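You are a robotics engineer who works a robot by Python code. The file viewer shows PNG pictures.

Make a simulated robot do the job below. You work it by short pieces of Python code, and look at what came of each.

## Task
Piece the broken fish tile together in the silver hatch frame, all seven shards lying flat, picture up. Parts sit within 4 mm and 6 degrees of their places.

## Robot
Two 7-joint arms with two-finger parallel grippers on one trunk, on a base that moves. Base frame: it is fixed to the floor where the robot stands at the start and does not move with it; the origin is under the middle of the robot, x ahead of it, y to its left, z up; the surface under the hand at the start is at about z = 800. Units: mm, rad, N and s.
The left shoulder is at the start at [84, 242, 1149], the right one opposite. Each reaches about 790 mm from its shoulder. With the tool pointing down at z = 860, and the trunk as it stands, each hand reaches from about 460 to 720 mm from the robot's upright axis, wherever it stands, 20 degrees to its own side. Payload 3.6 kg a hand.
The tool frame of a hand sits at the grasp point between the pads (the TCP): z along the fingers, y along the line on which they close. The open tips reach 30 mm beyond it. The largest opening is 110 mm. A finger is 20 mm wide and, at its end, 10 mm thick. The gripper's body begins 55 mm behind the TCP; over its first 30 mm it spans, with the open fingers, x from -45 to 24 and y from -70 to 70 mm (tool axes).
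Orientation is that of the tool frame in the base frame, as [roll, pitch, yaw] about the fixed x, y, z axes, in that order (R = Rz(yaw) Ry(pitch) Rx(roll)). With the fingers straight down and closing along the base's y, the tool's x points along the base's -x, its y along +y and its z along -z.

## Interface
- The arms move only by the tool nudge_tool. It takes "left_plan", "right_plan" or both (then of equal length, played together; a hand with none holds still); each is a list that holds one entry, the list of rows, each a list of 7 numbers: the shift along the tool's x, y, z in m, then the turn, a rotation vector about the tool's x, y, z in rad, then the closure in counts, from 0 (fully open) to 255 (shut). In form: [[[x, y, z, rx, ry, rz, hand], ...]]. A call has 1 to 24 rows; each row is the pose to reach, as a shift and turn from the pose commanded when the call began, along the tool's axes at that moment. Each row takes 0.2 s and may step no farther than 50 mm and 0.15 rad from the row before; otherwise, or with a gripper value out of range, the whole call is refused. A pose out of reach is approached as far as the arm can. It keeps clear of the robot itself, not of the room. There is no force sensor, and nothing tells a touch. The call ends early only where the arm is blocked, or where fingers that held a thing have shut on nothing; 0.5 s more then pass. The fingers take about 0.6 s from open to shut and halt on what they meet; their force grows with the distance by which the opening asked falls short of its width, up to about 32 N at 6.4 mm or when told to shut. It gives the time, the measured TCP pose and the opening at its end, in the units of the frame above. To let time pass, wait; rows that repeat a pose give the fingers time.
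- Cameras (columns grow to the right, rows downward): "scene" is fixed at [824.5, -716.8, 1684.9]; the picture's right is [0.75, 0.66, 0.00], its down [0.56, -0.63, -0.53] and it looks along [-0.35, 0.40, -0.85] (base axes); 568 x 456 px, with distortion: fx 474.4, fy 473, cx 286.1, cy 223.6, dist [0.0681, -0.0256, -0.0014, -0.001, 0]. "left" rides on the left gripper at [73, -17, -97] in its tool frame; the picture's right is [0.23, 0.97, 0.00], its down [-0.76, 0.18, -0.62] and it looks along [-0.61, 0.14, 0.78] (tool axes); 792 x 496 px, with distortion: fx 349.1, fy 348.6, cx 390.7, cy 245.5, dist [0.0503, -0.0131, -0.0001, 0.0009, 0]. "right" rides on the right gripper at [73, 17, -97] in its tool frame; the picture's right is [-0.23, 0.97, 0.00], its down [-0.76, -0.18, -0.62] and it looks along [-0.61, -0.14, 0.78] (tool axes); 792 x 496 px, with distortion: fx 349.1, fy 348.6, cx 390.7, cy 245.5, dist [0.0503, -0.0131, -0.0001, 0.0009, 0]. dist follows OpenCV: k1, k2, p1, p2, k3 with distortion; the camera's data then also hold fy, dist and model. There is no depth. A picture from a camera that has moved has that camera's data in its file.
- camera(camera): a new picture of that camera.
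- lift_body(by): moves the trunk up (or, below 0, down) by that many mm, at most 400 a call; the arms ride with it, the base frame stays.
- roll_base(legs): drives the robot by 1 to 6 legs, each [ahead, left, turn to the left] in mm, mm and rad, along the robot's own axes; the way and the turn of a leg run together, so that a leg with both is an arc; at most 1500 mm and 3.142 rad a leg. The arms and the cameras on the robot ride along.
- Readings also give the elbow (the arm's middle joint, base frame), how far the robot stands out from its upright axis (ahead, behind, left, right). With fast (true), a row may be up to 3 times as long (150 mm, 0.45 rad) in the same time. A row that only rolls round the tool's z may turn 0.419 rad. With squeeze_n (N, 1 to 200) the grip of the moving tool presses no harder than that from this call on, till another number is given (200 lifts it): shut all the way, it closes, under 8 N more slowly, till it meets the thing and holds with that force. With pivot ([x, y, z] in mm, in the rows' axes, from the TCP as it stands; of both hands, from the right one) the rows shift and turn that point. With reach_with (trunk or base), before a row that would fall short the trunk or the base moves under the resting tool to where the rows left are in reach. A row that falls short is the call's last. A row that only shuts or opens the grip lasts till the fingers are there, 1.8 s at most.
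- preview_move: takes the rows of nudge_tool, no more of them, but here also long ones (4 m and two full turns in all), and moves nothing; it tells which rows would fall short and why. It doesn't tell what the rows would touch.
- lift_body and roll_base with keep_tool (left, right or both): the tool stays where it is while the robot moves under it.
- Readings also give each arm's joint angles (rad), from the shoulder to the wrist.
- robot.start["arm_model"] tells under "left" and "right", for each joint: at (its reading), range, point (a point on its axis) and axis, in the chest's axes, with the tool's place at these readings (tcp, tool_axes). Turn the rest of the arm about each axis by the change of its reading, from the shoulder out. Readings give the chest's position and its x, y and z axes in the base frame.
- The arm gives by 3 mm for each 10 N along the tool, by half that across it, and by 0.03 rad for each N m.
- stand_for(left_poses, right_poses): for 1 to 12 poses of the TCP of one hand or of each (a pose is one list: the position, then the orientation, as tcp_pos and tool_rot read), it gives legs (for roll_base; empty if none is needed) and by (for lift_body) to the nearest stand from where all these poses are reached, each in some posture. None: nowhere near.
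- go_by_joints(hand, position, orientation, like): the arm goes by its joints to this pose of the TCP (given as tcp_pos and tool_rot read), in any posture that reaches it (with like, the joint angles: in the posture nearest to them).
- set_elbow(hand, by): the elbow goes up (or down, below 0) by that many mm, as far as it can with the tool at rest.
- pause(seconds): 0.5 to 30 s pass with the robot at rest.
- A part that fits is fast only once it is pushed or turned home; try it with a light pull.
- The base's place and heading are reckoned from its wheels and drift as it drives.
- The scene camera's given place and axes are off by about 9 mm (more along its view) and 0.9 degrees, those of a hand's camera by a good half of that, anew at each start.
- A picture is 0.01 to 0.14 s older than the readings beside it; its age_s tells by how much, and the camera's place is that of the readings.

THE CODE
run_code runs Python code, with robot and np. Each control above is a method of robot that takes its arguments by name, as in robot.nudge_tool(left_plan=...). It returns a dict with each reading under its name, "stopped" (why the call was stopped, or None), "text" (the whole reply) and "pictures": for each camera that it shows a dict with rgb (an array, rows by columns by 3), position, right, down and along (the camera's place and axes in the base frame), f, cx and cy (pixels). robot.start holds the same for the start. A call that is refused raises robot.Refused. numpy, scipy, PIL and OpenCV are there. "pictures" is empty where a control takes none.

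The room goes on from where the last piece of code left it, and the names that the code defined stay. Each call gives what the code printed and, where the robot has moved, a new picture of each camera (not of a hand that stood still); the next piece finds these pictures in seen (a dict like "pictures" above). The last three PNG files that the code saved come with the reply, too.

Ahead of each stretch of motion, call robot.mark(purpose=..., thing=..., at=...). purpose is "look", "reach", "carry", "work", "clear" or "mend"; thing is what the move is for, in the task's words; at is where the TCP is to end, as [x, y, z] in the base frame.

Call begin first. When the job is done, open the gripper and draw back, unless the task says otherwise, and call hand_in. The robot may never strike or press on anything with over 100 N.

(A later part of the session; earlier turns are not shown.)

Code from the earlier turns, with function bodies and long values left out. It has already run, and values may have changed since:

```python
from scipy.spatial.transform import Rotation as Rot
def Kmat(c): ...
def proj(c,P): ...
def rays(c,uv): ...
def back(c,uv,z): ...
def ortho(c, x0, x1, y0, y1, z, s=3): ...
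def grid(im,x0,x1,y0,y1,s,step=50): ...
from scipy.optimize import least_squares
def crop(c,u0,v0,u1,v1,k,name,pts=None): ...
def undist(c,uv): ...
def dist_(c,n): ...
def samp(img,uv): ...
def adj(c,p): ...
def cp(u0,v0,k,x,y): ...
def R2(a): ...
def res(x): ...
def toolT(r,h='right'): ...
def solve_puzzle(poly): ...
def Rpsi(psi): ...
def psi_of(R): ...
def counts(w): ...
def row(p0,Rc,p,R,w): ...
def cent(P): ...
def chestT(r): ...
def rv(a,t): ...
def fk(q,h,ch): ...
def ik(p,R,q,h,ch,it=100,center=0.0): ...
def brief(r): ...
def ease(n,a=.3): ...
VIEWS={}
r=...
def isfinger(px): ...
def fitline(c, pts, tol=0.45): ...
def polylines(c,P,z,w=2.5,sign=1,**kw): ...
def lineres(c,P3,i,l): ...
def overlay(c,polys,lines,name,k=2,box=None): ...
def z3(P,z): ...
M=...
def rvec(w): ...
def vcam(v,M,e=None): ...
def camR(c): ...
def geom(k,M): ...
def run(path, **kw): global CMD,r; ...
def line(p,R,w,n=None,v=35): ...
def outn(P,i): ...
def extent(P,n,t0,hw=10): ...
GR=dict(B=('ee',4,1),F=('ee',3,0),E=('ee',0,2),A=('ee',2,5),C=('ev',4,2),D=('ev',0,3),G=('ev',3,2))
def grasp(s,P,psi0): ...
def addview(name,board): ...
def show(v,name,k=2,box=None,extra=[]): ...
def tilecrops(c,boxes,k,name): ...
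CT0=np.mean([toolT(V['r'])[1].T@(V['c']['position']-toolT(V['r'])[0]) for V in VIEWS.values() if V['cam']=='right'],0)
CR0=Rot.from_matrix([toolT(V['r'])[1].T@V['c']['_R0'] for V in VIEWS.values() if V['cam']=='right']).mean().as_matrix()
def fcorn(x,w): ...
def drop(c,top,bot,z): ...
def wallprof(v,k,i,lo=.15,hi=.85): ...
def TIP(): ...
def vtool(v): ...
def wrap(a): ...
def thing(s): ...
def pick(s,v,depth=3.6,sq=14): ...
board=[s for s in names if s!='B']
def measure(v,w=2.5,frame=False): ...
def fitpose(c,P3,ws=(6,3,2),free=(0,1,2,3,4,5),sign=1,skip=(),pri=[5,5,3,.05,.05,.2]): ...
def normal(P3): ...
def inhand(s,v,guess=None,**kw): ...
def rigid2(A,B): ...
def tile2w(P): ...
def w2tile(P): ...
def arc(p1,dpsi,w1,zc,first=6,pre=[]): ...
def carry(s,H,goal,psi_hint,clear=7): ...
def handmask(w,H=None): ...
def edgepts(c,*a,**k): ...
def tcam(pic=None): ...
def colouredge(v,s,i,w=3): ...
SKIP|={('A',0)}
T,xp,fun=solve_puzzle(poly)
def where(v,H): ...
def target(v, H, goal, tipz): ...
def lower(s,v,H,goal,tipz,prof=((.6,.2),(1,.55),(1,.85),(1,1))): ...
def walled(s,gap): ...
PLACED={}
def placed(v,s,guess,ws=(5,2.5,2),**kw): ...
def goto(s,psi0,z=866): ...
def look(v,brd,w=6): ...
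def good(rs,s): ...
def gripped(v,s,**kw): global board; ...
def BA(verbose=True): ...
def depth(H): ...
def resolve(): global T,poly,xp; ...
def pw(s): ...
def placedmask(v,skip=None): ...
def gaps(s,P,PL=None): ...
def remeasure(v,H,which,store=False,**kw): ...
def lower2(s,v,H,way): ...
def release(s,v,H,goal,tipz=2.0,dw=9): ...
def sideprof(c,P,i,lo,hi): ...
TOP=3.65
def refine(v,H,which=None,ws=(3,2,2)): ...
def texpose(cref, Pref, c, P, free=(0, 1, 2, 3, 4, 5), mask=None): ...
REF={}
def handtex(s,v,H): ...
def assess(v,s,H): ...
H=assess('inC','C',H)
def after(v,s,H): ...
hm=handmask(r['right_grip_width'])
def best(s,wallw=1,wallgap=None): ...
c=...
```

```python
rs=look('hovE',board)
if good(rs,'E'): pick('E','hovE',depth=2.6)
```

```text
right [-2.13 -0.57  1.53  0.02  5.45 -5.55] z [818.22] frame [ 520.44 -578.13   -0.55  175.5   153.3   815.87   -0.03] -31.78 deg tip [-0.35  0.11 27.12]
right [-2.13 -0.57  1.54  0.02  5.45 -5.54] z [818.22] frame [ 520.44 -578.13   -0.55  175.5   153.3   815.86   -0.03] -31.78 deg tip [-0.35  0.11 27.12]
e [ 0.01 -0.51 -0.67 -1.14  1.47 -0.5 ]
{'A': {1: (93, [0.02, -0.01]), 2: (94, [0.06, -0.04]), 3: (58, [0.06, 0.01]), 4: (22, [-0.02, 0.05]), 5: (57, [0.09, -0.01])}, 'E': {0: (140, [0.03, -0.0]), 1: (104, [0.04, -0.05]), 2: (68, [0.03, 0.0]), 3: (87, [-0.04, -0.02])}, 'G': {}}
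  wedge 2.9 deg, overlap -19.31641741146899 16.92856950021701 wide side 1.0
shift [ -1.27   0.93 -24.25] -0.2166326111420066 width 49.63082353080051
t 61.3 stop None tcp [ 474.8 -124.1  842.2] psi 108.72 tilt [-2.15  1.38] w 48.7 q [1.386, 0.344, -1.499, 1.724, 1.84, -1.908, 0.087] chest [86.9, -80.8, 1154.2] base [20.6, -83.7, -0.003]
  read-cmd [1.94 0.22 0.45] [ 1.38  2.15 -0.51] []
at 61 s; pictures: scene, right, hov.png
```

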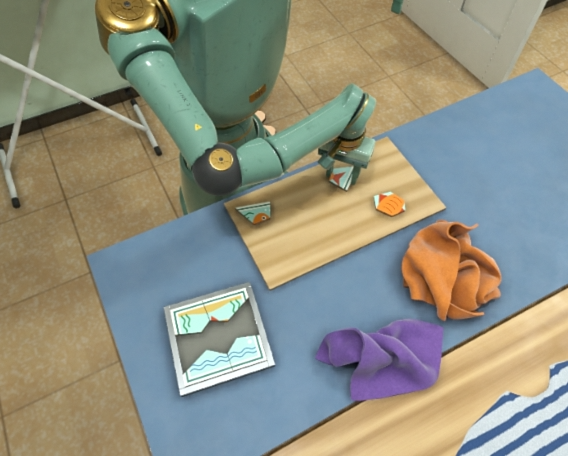

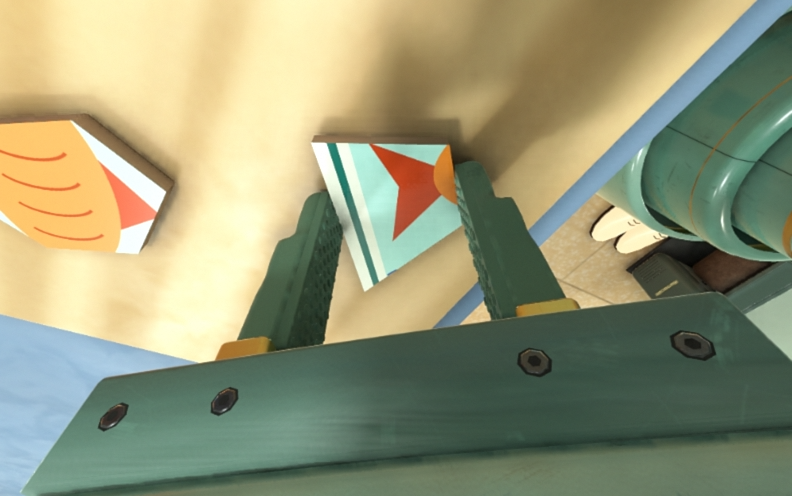

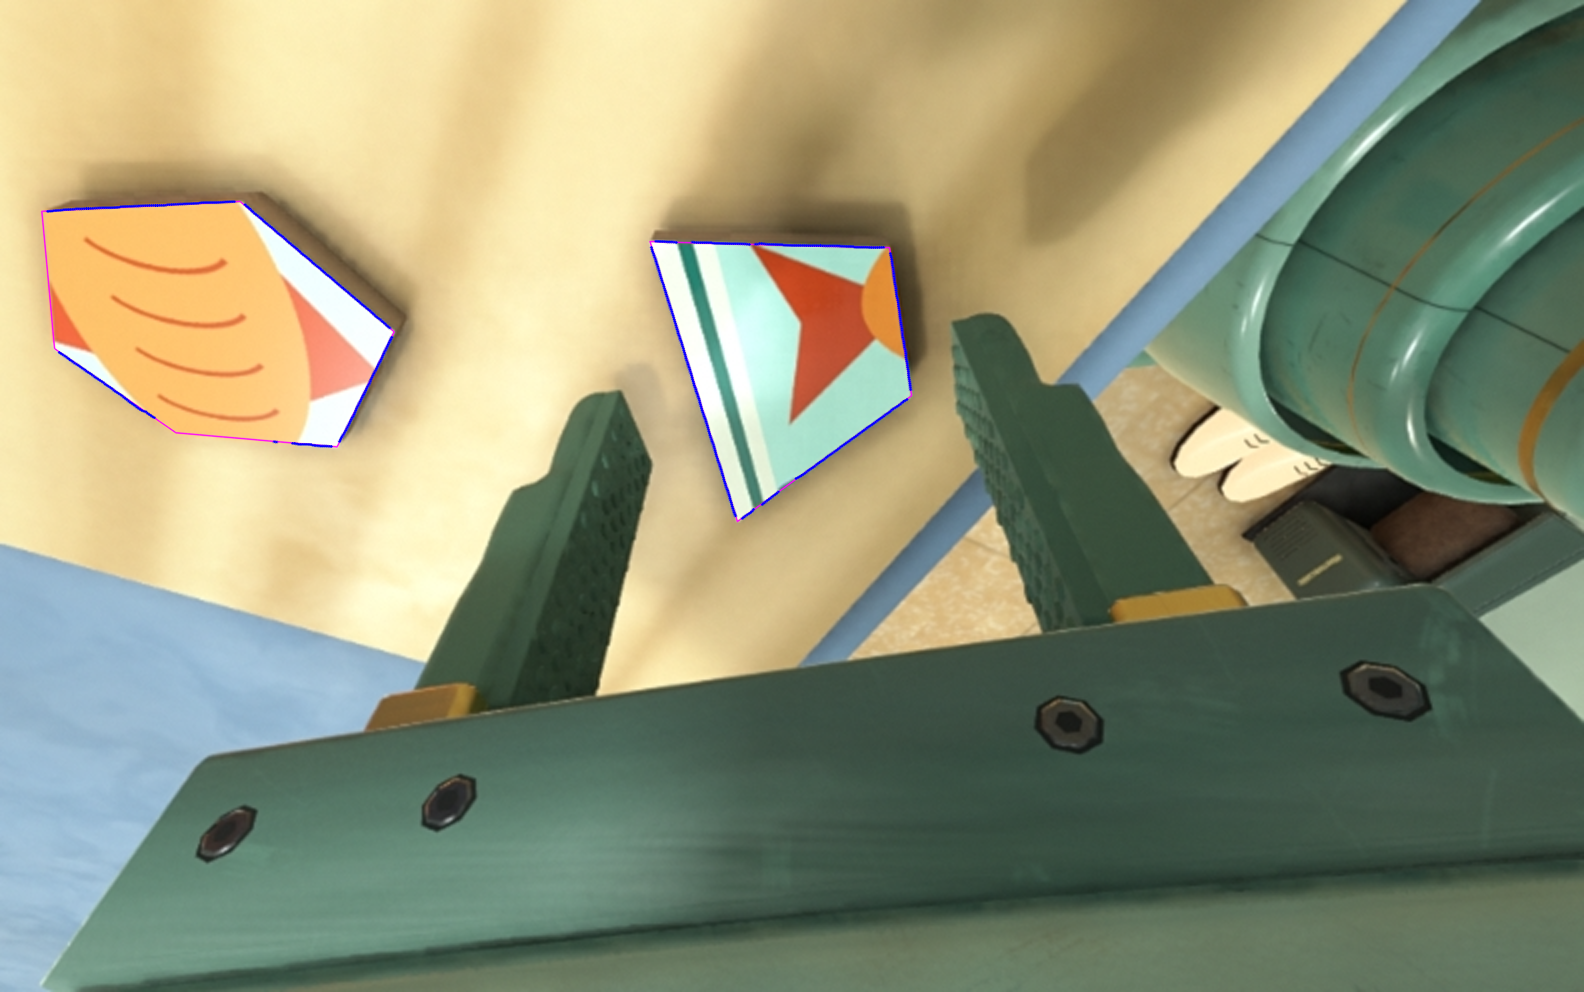

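```python
H=gripped('gripE','E'); measure('gripE',4); BA(False); measure('gripE',2)
colouredge('hovE','A',0,2); colouredge('hovE','A',4,2); BA(False)
H,L=inhand('E','gripE',guess=H,ws=(3,2),pri=[5,5,3,.006,.006,.2]); resolve(); REF['E']=(tcam(VIEWS['gripE']['c']),H.copy())
GE=best('E'); print(gaps('E',GE),gaps('E',GE+[.85,-5]))
if depth(H)>1.3: carry('E',H,GE+[.85,-5],-32,clear=6)
```

```text
in hand: depth 2.64 tilt deg [ 0.19 -0.1 ] moved [-1.35  0.81 -0.31] {0: (103, [-0.02, 0.02]), 1: (121, [0.04, -0.04]), 2: (34, [0.07, -0.07]), 3: (95, [-0.04, 0.04])}
right [-2.18 -0.58  1.47  0.11  5.64 -5.76] z [818.27] frame [ 520.43 -578.15   -0.55  175.51  153.31  815.92   -0.03] -31.76 deg tip [-0.29  0.1  27.08]
right [-2.17 -0.55  1.5   0.36  5.61 -5.82] z [818.25] frame [ 520.43 -578.14   -0.55  175.5   153.3   815.91   -0.03] -31.76 deg tip [-0.3  0.1 27.1]
in hand: depth 2.62 tilt deg [ 0.2  -0.09] moved [ 0.05 -0.01 -0.01] {0: (103, [-0.02, 0.02]), 1: (121, [0.04, -0.04]), 2: (34, [0.07, -0.07]), 3: (95, [-0.04, 0.04])}
puzzle gap, half size [ 0.76 76.08] 0.17072807910888235
{'wall0': array([0.54, 0.46]), 'D': array([0.53, 0.47]), 'B': array([0.4, 0.6])} {'wall0': array([-4.46, -4.54]), 'D': array([2.43, 2.37]), 'B': array([2.29, 2.48])}
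to [ 496.74 -630.09] 854.397525852043 -30.43472110466881 -139.188117733087
every row is in reach
t 66.4 stop None tcp [ 497.3 -630.8  853.2] psi -30.34 tilt [ 4.61 -2.01] w 48.7 q [1.398, 1.288, -1.449, 1.337, 1.993, -1.59, 1.049] chest [85.6, -82.0, 1152.9] base [20.6, -83.7, -0.003]
  read-cmd [ 0.56 -0.71 -1.2 ] [-2.02 -4.61  1.59] []
at 66 s; pictures: scene, right, o.png
```

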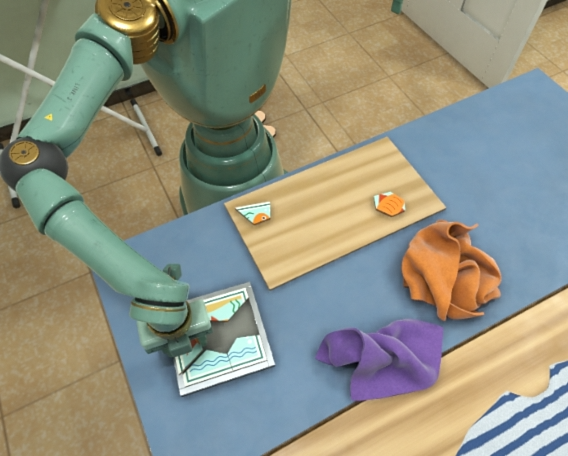

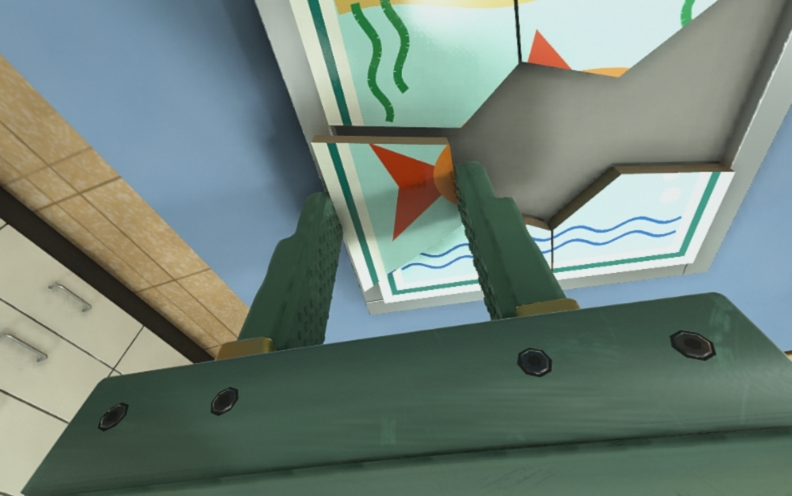

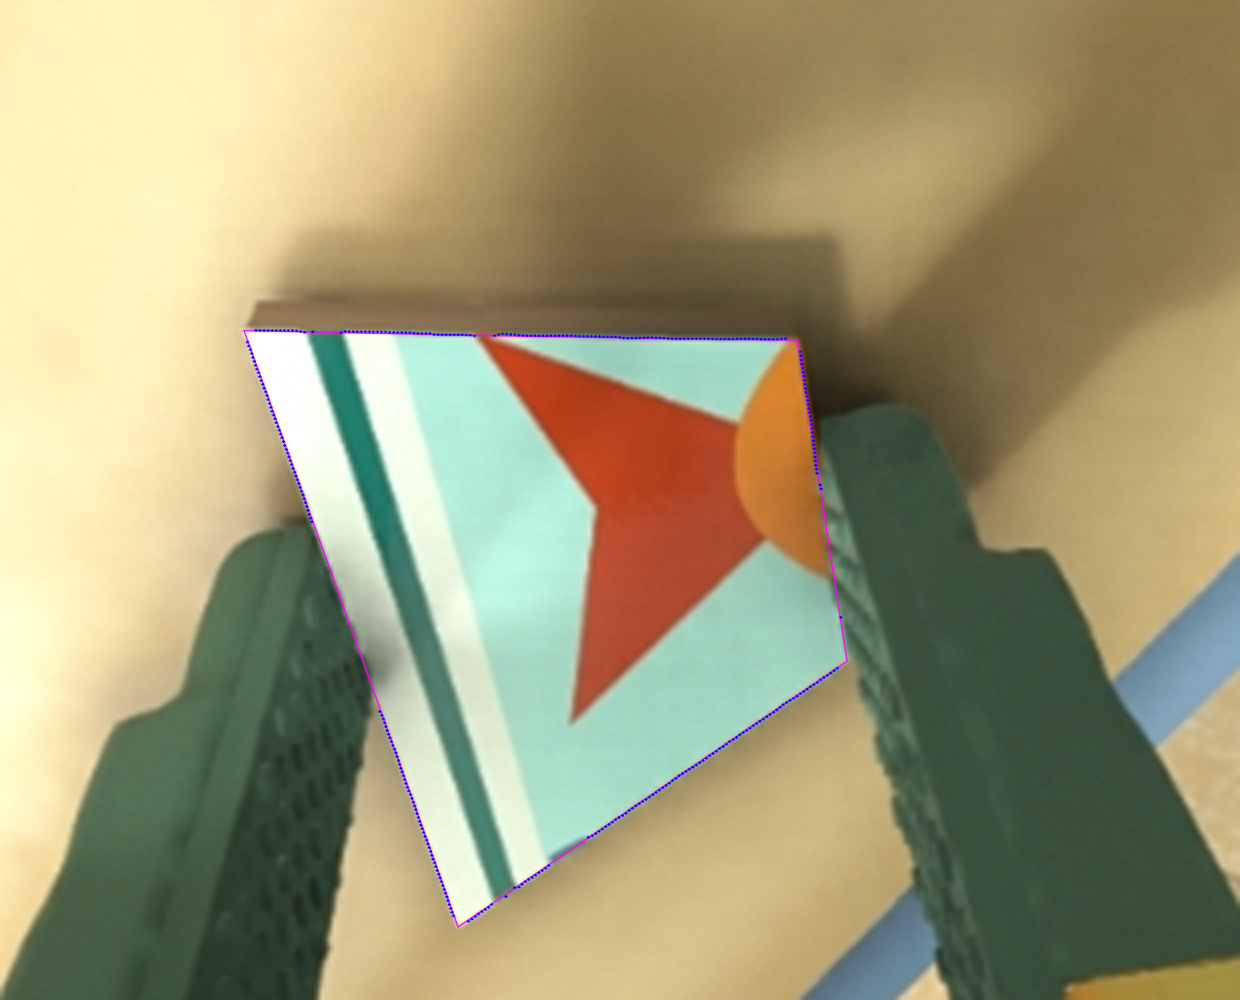

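```python
H=assess('overE','E',H)
def others(v,H,which,store=''):
    c=vcam(v,M); hm=handmask(VIEWS[v]['r']['right_grip_width'],H); c['_mask']=hm
    for t in which:
        W=texpose(*REF[t],c,pw(t),free=(0,1,5),mask=hm); print(t,(w2tile(W)-PLACED[t]).round(2).tolist())
        if t in store: PLACED[t]=w2tile(W)
others('overE',H,'BCDF')
```

```text
texture fit: left 0.13 of 0.45
  by texture: depth 2.66 tilt [0.09 0.11]
refined e [ 1.13 -0.64  0.11 -1.55  0.26 -3.36] +- [0.14 0.22 0.18] rms 0.70 14
tile coords [[54.76, -82.03], [-22.91, -82.02], [-12.27, -33.9], [23.94, -32.05]] bottom over rim [5.66 5.47 5.55 5.64] tips over rim 10.91
{'wall0': array([-5.38, -5.37]), 'D': array([2.86, 2.85]), 'B': array([2.43, 2.67])}
true-cmd [-0.5  -0.67 -0.48] [-2.94 -2.96 -1.33]
  texture fit: left 0.14 of 0.42
B [[-0.37, 0.15], [0.05, 0.15], [0.09, -0.15], [-0.05, -0.27], [-0.37, -0.2]]
  texture fit: left 0.14 of 0.33
C [[0.05, 0.47], [0.05, 0.41], [-0.1, 0.31], [-0.19, 0.35], [-0.2, 0.47]]
  texture fit: left 0.14 of 0.49
D [[-0.39, 0.29], [-0.22, 0.29], [-0.22, 0.25], [-0.32, 0.19], [-0.39, 0.23]]
  texture fit: left 0.15 of 0.46
F [[0.1, 0.1], [0.1, 0.06], [0.08, 0.03], [0.03, 0.04], [0.03, 0.1]]
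at 66 s; pictures: o.png
```

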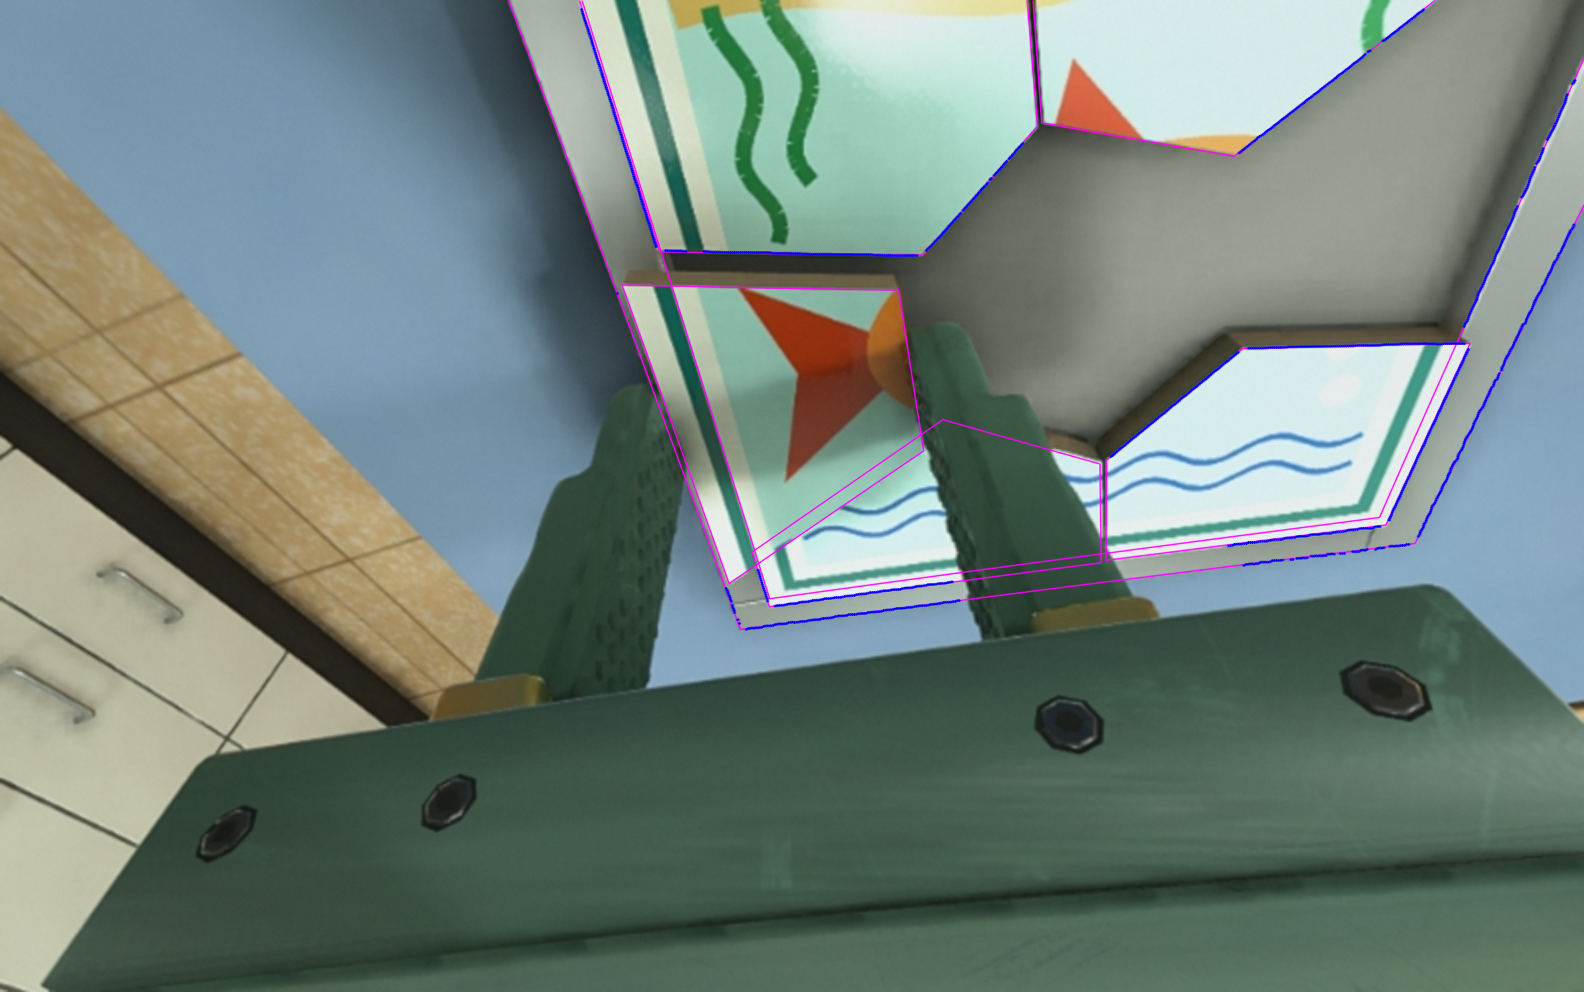

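```python
lower2('E','overE',H,[(GE+[.85,-5.6],9.0),(GE+[.6,-4.5],7.1),(GE+[0,-1.5],6.9),(GE+[-.45,.8],6.8)])
```

```text
correction [ 0.14  0.22 -1.91] 0.05 deg
correction [ 0.5   1.29 -3.81] 0.05 deg
correction [ 1.57  4.16 -4.01] 0.05 deg
correction [ 2.4   6.35 -4.11] 0.05 deg
t 67.7 stop None tcp [ 499.1 -625.3  850. ] psi -30.34 tilt [-1.78  2.89] w 48.7 q [1.393, 1.271, -1.45, 1.332, 1.995, -1.588, 1.058] chest [85.4, -81.9, 1152.9] base [20.6, -83.7, -0.003]
  read-cmd [-0.04 -1.56 -0.29] [2.89 1.78 0.65] []
at 68 s; pictures: scene, right
```

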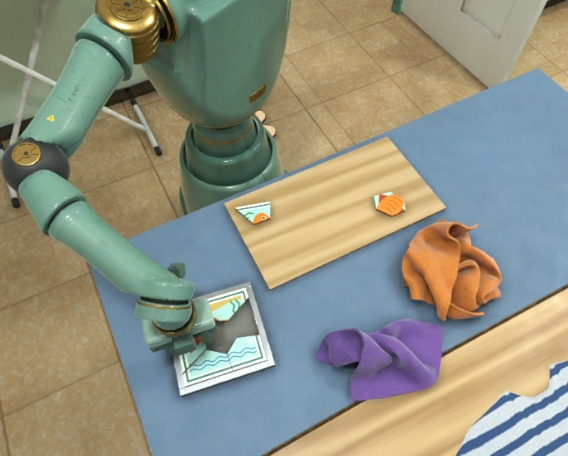

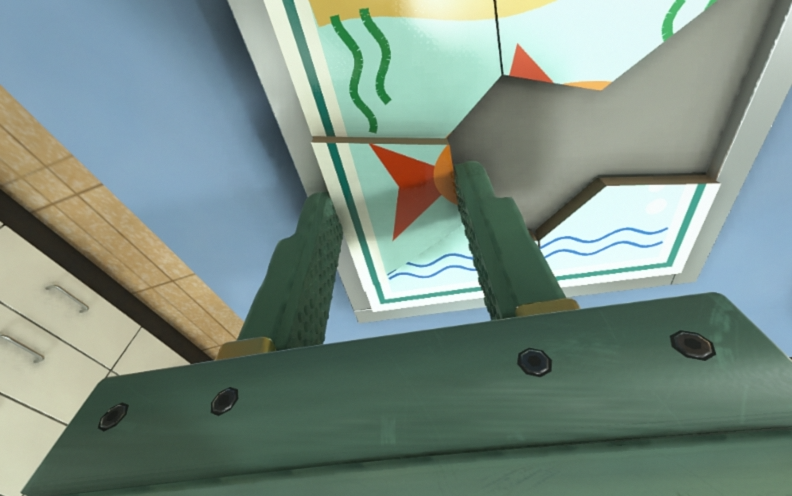

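```python
H=assess('midE','E',H); others('midE',H,'BCDF')
```

```text
texture fit: left 0.13 of 0.45
  by texture: depth 2.68 tilt [0.13 0.14]
refined e [-0.3  -0.19  0.22 -4.37 -1.78 -0.05] +- [0.14 0.16 0.16] rms 0.71 15
tile coords [[53.42, -75.26], [-24.25, -75.55], [-13.8, -27.39], [22.4, -25.4]] bottom over rim [1.64 1.8  1.91 1.84] tips over rim 7.12
{'wall0': array([1.39, 1.1 ]), 'D': array([0.68, 0.44]), 'B': array([-0.25, -0.2 ])}
true-cmd [-0.58 -0.75 -0.16] [ 0.15 -0.55  1.61]
  texture fit: left 0.15 of 0.42
B [[-0.2, -0.1], [-0.14, -0.1], [-0.14, -0.14], [-0.16, -0.15], [-0.2, -0.14]]
  texture fit: left 0.14 of 0.35
C [[0.01, 0.12], [0.01, 0.12], [0.01, 0.12], [0.01, 0.12], [0.01, 0.12]]
  texture fit: left 0.15 of 0.49
D [[-0.35, 0.19], [-0.2, 0.19], [-0.2, 0.16], [-0.29, 0.1], [-0.35, 0.14]]
  texture fit: left 0.16 of 0.46
F [[0.13, 0.03], [0.13, -0.02], [0.09, -0.07], [0.02, -0.05], [0.02, 0.03]]
at 68 s; pictures: o.png
```

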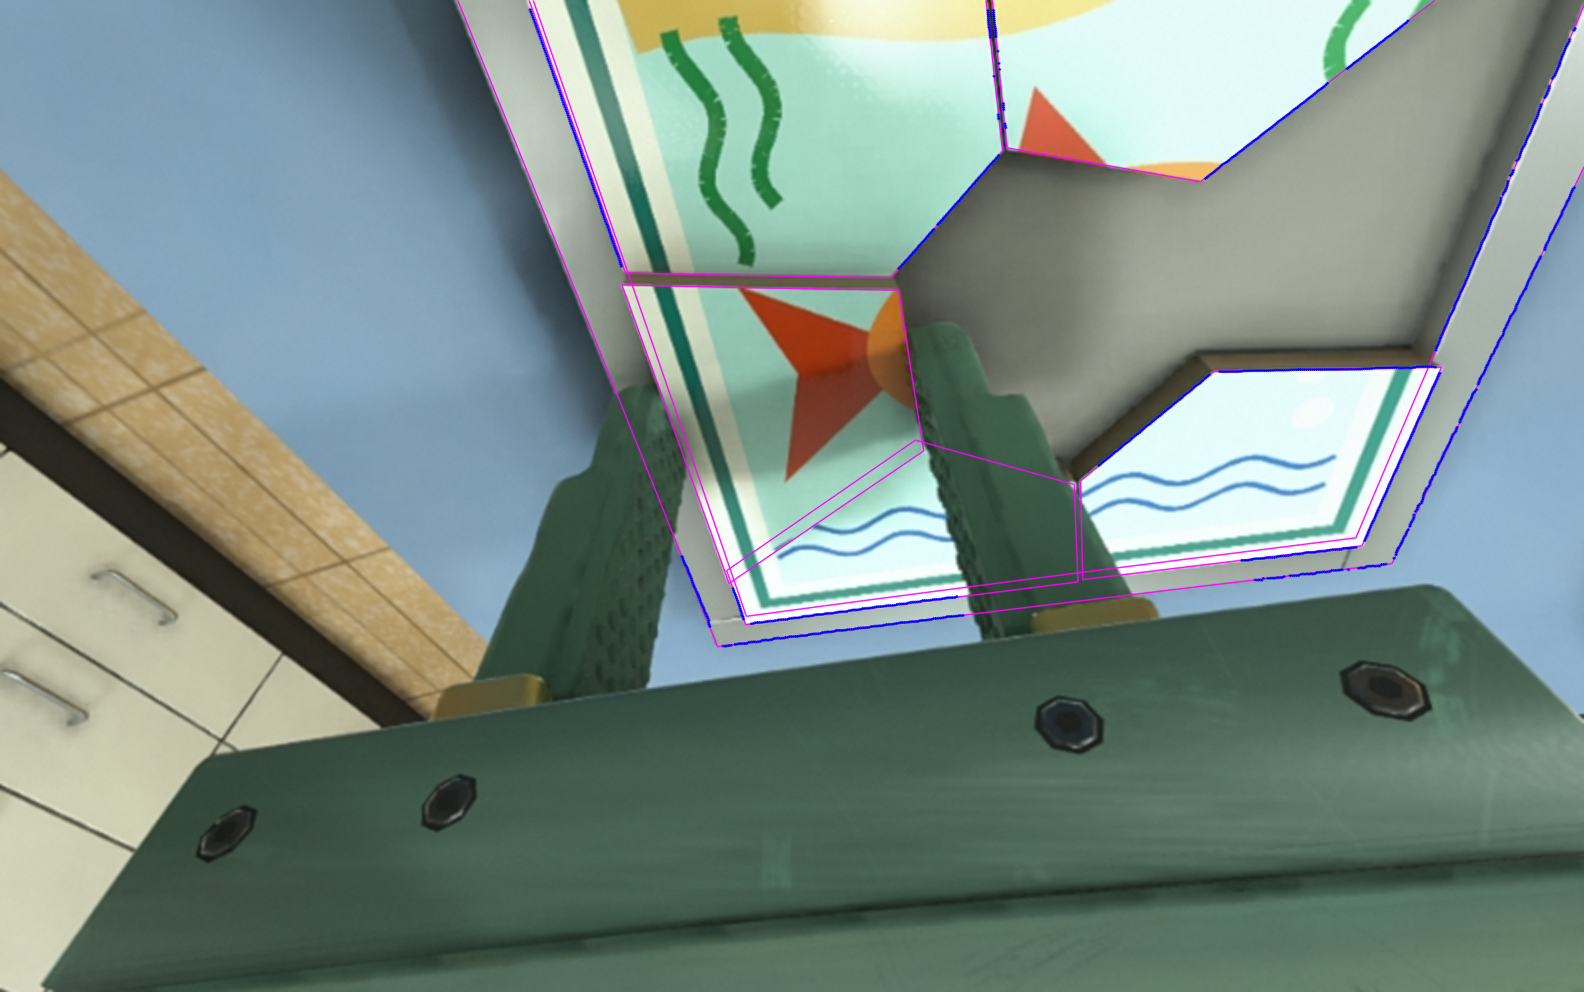

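```python
cur=w2tile(where('midE',H))
lower2('E','midE',H,[(cur,5.6),(cur+[-.3,0],3.9),(cur+[-.6,-.5],3.0),(cur+[-.6,-1.3],2.7)])
```

```text
tile coords [[53.42, -75.26], [-24.25, -75.55], [-13.8, -27.39], [22.4, -25.4]] bottom over rim [1.64 1.8  1.91 1.84] tips over rim 7.12
correction [ 0.    0.   -1.52] 0.00 deg
correction [-0.26  0.16 -3.22] 0.00 deg
correction [-0.77 -0.11 -4.12] -0.00 deg
correction [-1.19 -0.79 -4.42] 0.00 deg
t 68.8 stop None tcp [ 497.7 -625.3  845.7] psi -30.34 tilt [-1.78  2.89] w 48.7 q [1.384, 1.271, -1.45, 1.328, 1.99, -1.576, 1.051] chest [85.4, -81.9, 1152.9] base [20.7, -83.7, -0.003]
  read-cmd [-0.25 -0.77 -0.16] [2.89 1.78 0.65] []
at 69 s; pictures: scene, right
```

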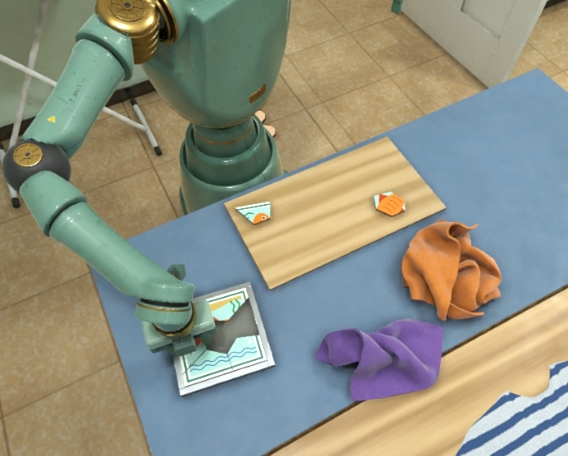

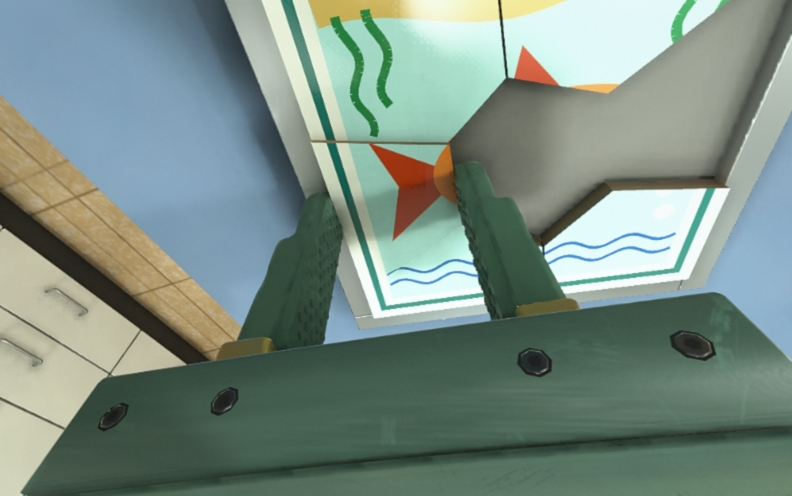

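```python
H=assess('inE','E',H); others('inE',H,'BCDF')
```

```text
texture fit: left 0.13 of 0.45
  by texture: depth 2.68 tilt [0.13 0.12]
refined e [ 0.75  0.33  0.9  -1.52 -0.14 -1.29] +- [0.14 0.16 0.15] rms 0.72 15
tile coords [[53.24, -75.87], [-24.43, -76.05], [-13.91, -27.91], [22.29, -25.97]] bottom over rim [-2.57 -2.13 -2.01 -2.21] tips over rim 3.11
{'wall0': array([0.78, 0.6 ]), 'D': array([1.07, 0.92]), 'B': array([-0.32, -0.2 ])}
true-cmd [ 0.25 -0.42  0.26] [3.23 2.   0.21]
  texture fit: left 0.15 of 0.42
B [[-0.41, 0.07], [-0.14, 0.07], [-0.11, -0.12], [-0.2, -0.2], [-0.41, -0.15]]
  texture fit: left 0.14 of 0.35
C [[-0.03, 0.12], [-0.03, 0.13], [-0.02, 0.14], [-0.01, 0.14], [-0.01, 0.12]]
  texture fit: left 0.14 of 0.48
D [[-0.35, 0.24], [-0.16, 0.24], [-0.16, 0.2], [-0.27, 0.13], [-0.34, 0.17]]
  texture fit: left 0.16 of 0.45
F [[0.15, 0.05], [0.15, -0.0], [0.12, -0.04], [0.06, -0.02], [0.06, 0.05]]
at 69 s; pictures: o.png
```

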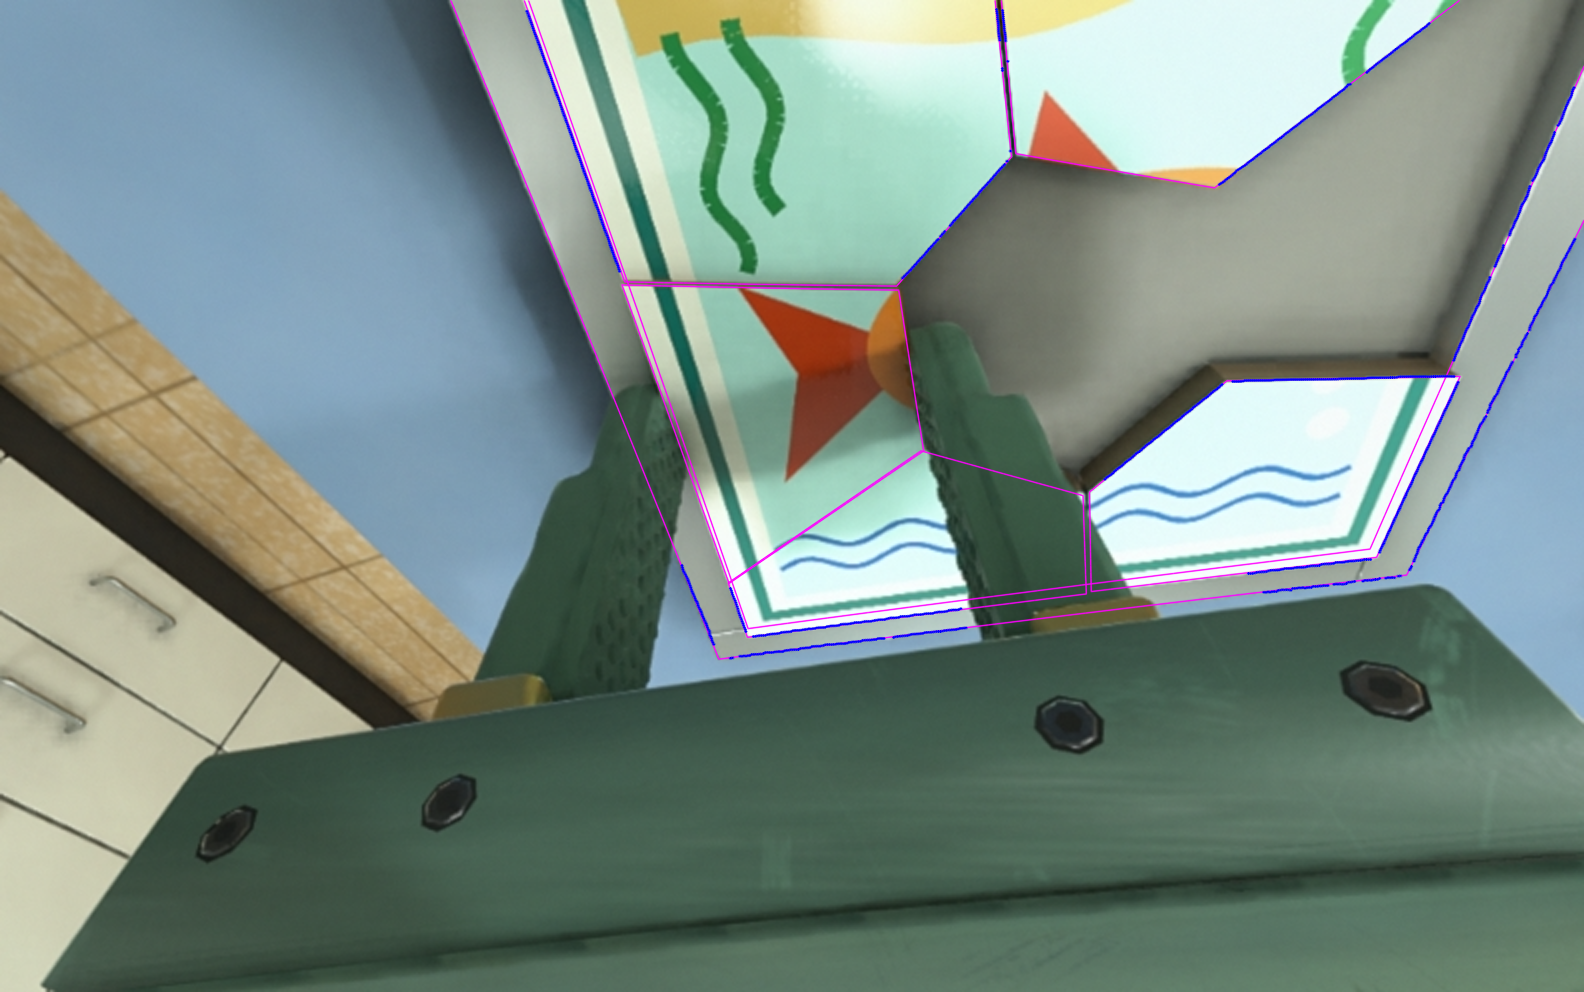

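```python
cur=w2tile(where('inE',H)); release('E','inE',H,cur+[-.35,-.65],tipz=2.4,dw=8)
```

```text
tile coords [[53.24, -75.87], [-24.43, -76.05], [-13.91, -27.91], [22.29, -25.97]] bottom over rim [-2.57 -2.13 -2.01 -2.21] tips over rim 3.11
correction [-0.64 -0.37 -0.71] -0.00 deg
t 69.6 stop None tcp [ 497.  -626.   846.2] psi -30.34 tilt [ 1.78 -2.89] w 58.4 q [1.382, 1.276, -1.45, 1.342, 1.977, -1.569, 1.058] chest [85.3, -81.9, 1152.9] base [20.6, -83.7, -0.003]
  read-cmd [-0.31 -1.11  1.05] [-2.89 -1.78  0.65] []
at 70 s; pictures: scene, right
```

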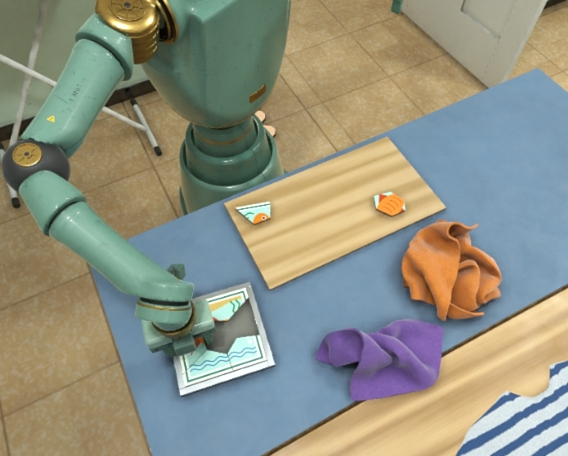

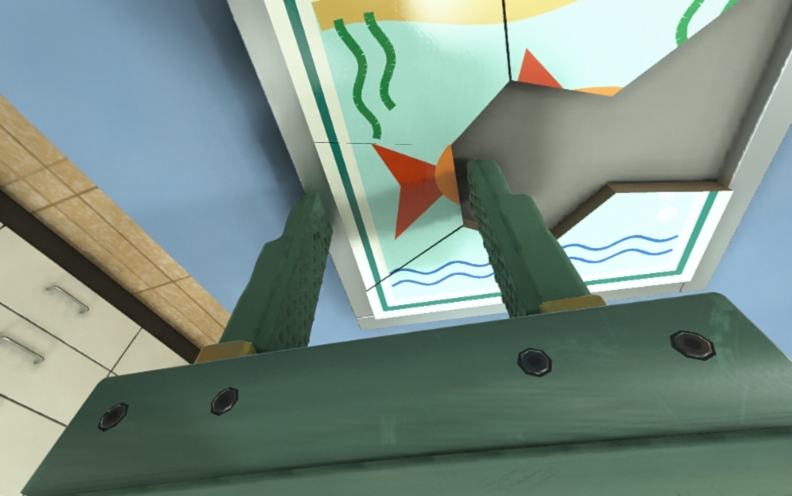

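```python
ok=after('relE','E',H); others('relE',None,'BCDF',store='BCDF')
for t in PLACED: print(t,gaps(t,PLACED[t]))
GR['G']=('ee',3,1)
if ok: goto('G',59)
```

```text
refined e [-0.17  0.14  1.05  0.32  1.13 -0.94] +- [0.13 0.15 0.14] rms 0.75 17
tips over rim 2.463644138700033
  texture fit: left 0.12 of 0.45
top over rim [3.32 3.44 3.51 3.46]
  texture fit: left 0.12 of 0.45
[[53.3, -75.84], [-24.34, -76.29], [-13.97, -28.09], [22.21, -26.05]] {'wall0': array([0.81, 0.36]), 'D': array([1.19, 0.85]), 'B': array([-0.18, -0.21])}
  texture fit: left 0.14 of 0.42
B [[-0.47, 0.1], [-0.15, 0.1], [-0.13, -0.13], [-0.23, -0.22], [-0.47, -0.16]]
  texture fit: left 0.14 of 0.36
C [[-0.06, 0.09], [-0.06, 0.1], [-0.03, 0.11], [-0.02, 0.11], [-0.02, 0.09]]
  texture fit: left 0.14 of 0.48
D [[-0.33, 0.18], [-0.19, 0.18], [-0.19, 0.15], [-0.27, 0.1], [-0.33, 0.13]]
  texture fit: left 0.17 of 0.45
F [[0.18, 0.02], [0.19, 0.0], [0.17, -0.01], [0.15, -0.01], [0.15, 0.02]]
B {'wall0': array([0.54, 0.62]), 'wall4': array([0.44, 0.55]), 'C': array([0.99, 0.91]), 'E': array([-0.04,  0.25])}
F {'wall3': array([0.79, 1.05]), 'wall4': array([0.83, 1.11]), 'D': array([0.98, 1.2 ])}
D {'wall0': array([0.97, 0.93]), 'wall1': array([0.3 , 0.24]), 'F': array([1.2 , 0.98]), 'E': array([0.75, 1.  ])}
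C {'wall4': array([0.43, 0.5 ]), 'wall0': array([0.65, 0.72]), 'B': array([0.91, 0.99])}
E {'wall0': array([0.81, 0.36]), 'D': array([1.01, 0.76]), 'B': array([ 0.25, -0.04])}
  wedge 12.5 deg, overlap -20.866030701424393 17.35214461887378 wide side 1.0
[ 392.4  -321.86] [58.62 89.  ] 49.53886915871982
every row is in reach
t 73.4 stop None tcp [ 392.4 -321.5  865.6] psi 58.42 tilt [ 1.68 -2.21] w 61.4 q [1.379, 1.065, -1.504, 2.288, 1.829, -1.806, 0.773] chest [85.3, -81.8, 1153.4] base [20.6, -83.7, -0.003]
  read-cmd [ 0.07  0.66 -0.4 ] [-2.21 -1.69 -3.55] []
at 73 s; pictures: scene, right, o.png
```

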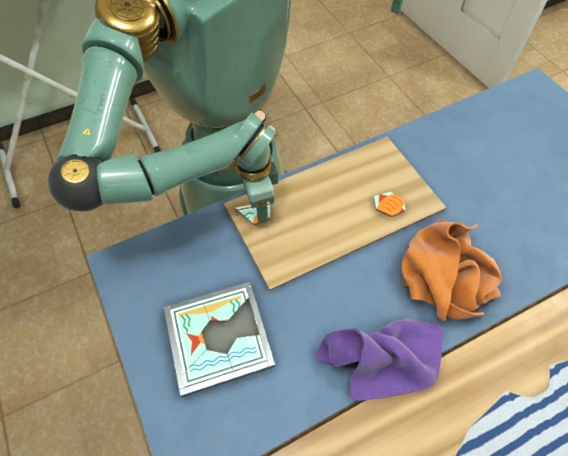

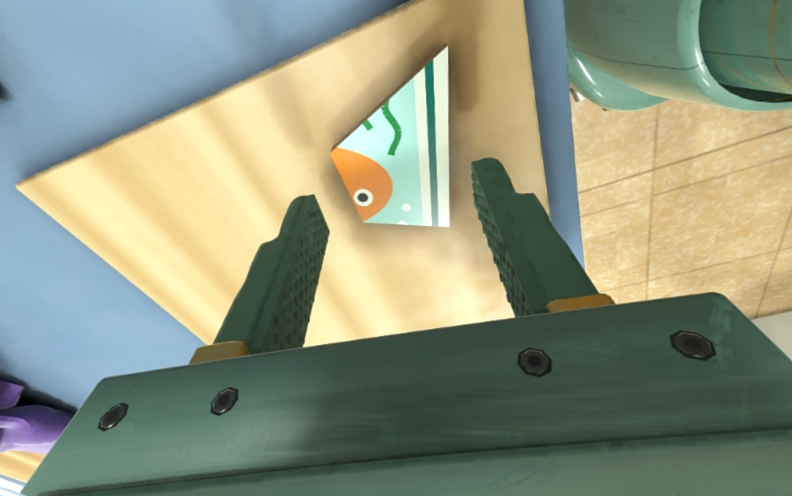

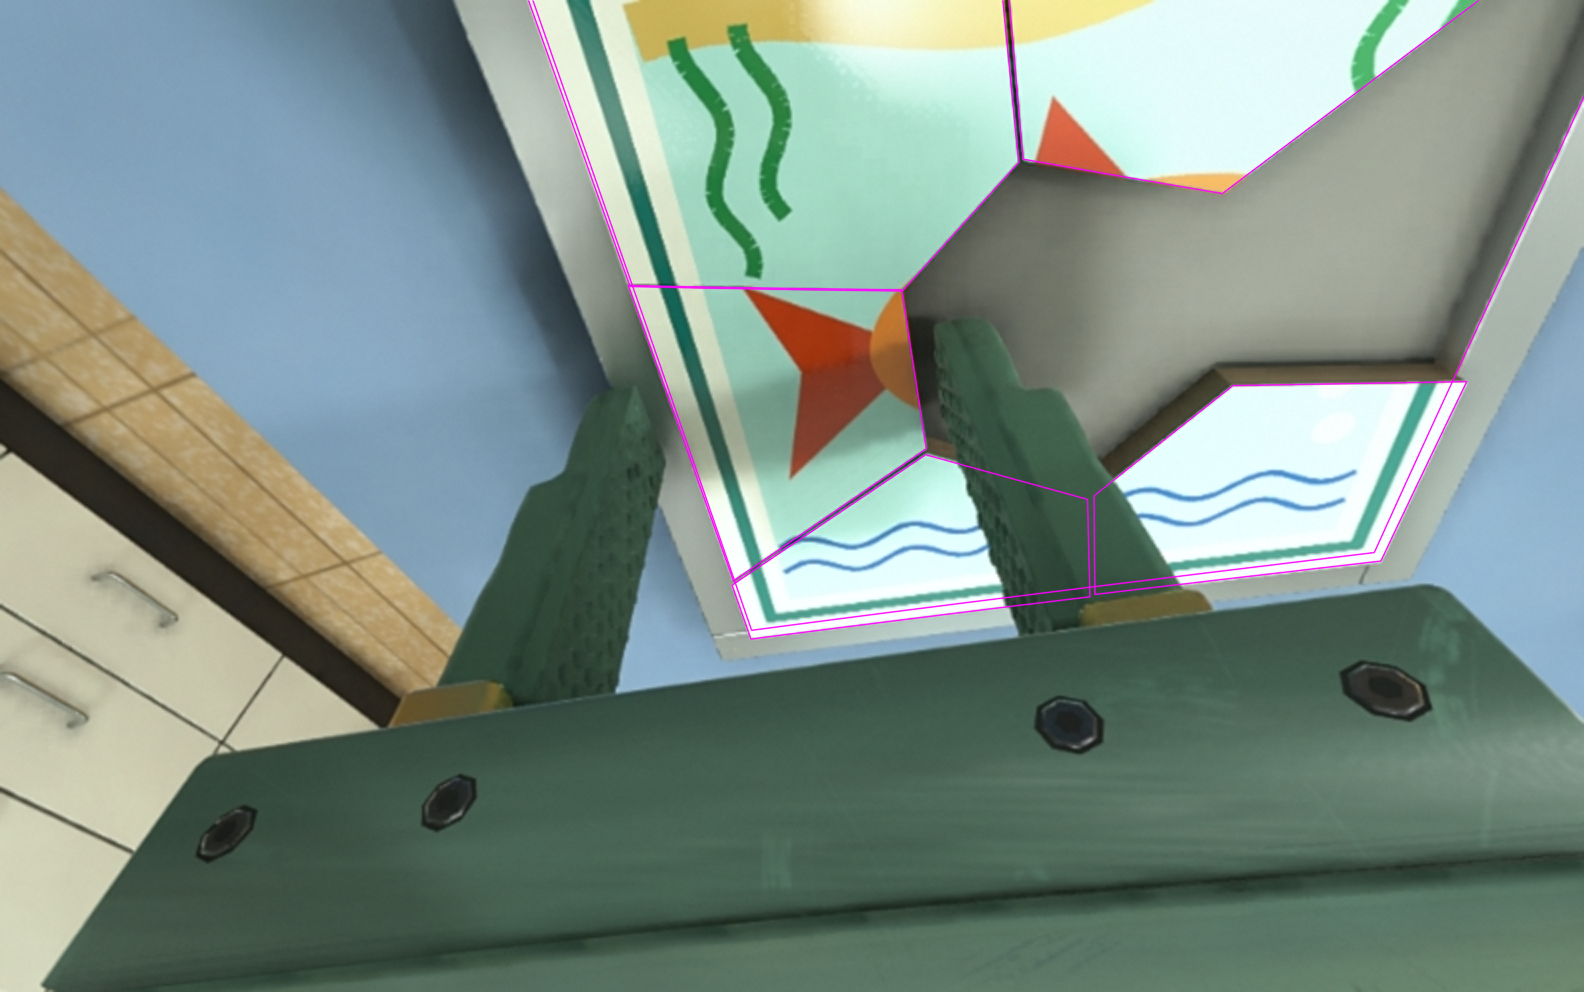

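```python
OFFS=dict(G=7.5,A=2.5)
def grasp(s,P,psi0):
    kind,i,j=GR[s]; n=outn(P,i)
    m=outn(P,j); wide=-(n+m); n=n-m; n/=np.linalg.norm(n); e=np.array([-n[1],n[0]]); t0=cent(P)@e-np.sign(wide@e)*OFFS[s]
    lo=max(min(P[k]@e,P[(k+1)%len(P)]@e) for k in(i,j)); hi=min(max(P[k]@e,P[(k+1)%len(P)]@e) for k in(i,j))
    print('  wedge %.1f deg, overlap'%np.degrees(np.linalg.norm(wide)),lo-t0,hi-t0,'wide side',np.sign(wide@e))
    a,b=extent(P,n,t0); c=e*t0+n*(a+b)/2; psi=np.arctan2(e[1],e[0]); psi+=np.round((psi0-psi)/np.pi)*np.pi
    return c,psi,b-a
SKIP|={('G',1)}
rs=look('hovG',['G']); colouredge('hovG','G',1,2); BA(False); show('hovG','hov.png',4,(280,20,520,260))
if good(rs,'G'): pick('G','hovG',depth=2.7)
```

```text
right [-2.19 -0.56  1.51  0.36  5.51 -5.75] z [818.2] frame [ 520.4  -578.14   -0.55  175.52  153.31  815.86   -0.03] -31.76 deg tip [-0.29  0.06 27.12]
right [-2.19 -0.56  1.51  0.36  5.51 -5.76] z [818.2] frame [ 520.4  -578.14   -0.55  175.52  153.31  815.86   -0.03] -31.76 deg tip [-0.29  0.07 27.12]
e [ 0.7  -0.58  0.34 -0.36 -0.69 -0.84]
{'G': {0: (80, [0.04, -0.06]), 2: (138, [-0.03, 0.01]), 3: (175, [-0.0, 0.01])}}
right [-2.2  -0.55  1.51  0.37  5.53 -5.74] z [818.21] frame [ 520.4  -578.14   -0.55  175.52  153.31  815.86   -0.03] -31.76 deg tip [-0.29  0.06 27.12]
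  wedge 12.4 deg, overlap -17.361296615511918 20.809194415679627 wide side 1.0
shift [  1.49   3.6  -22.87] 0.04076155413209255 width 48.78387525966622
t 76.2 stop None tcp [ 393.5 -318.6  843.5] psi 58.42 tilt [-0.54 -2.01] w 47.7 q [1.325, 1.04, -1.518, 2.255, 1.751, -1.768, 0.757] chest [85.2, -81.8, 1153.4] base [20.6, -83.7, -0.003]
  read-cmd [-0.32 -0.03  0.37] [-2.02  0.54 -4.26] []
at 76 s; pictures: scene, right, hov.png
```

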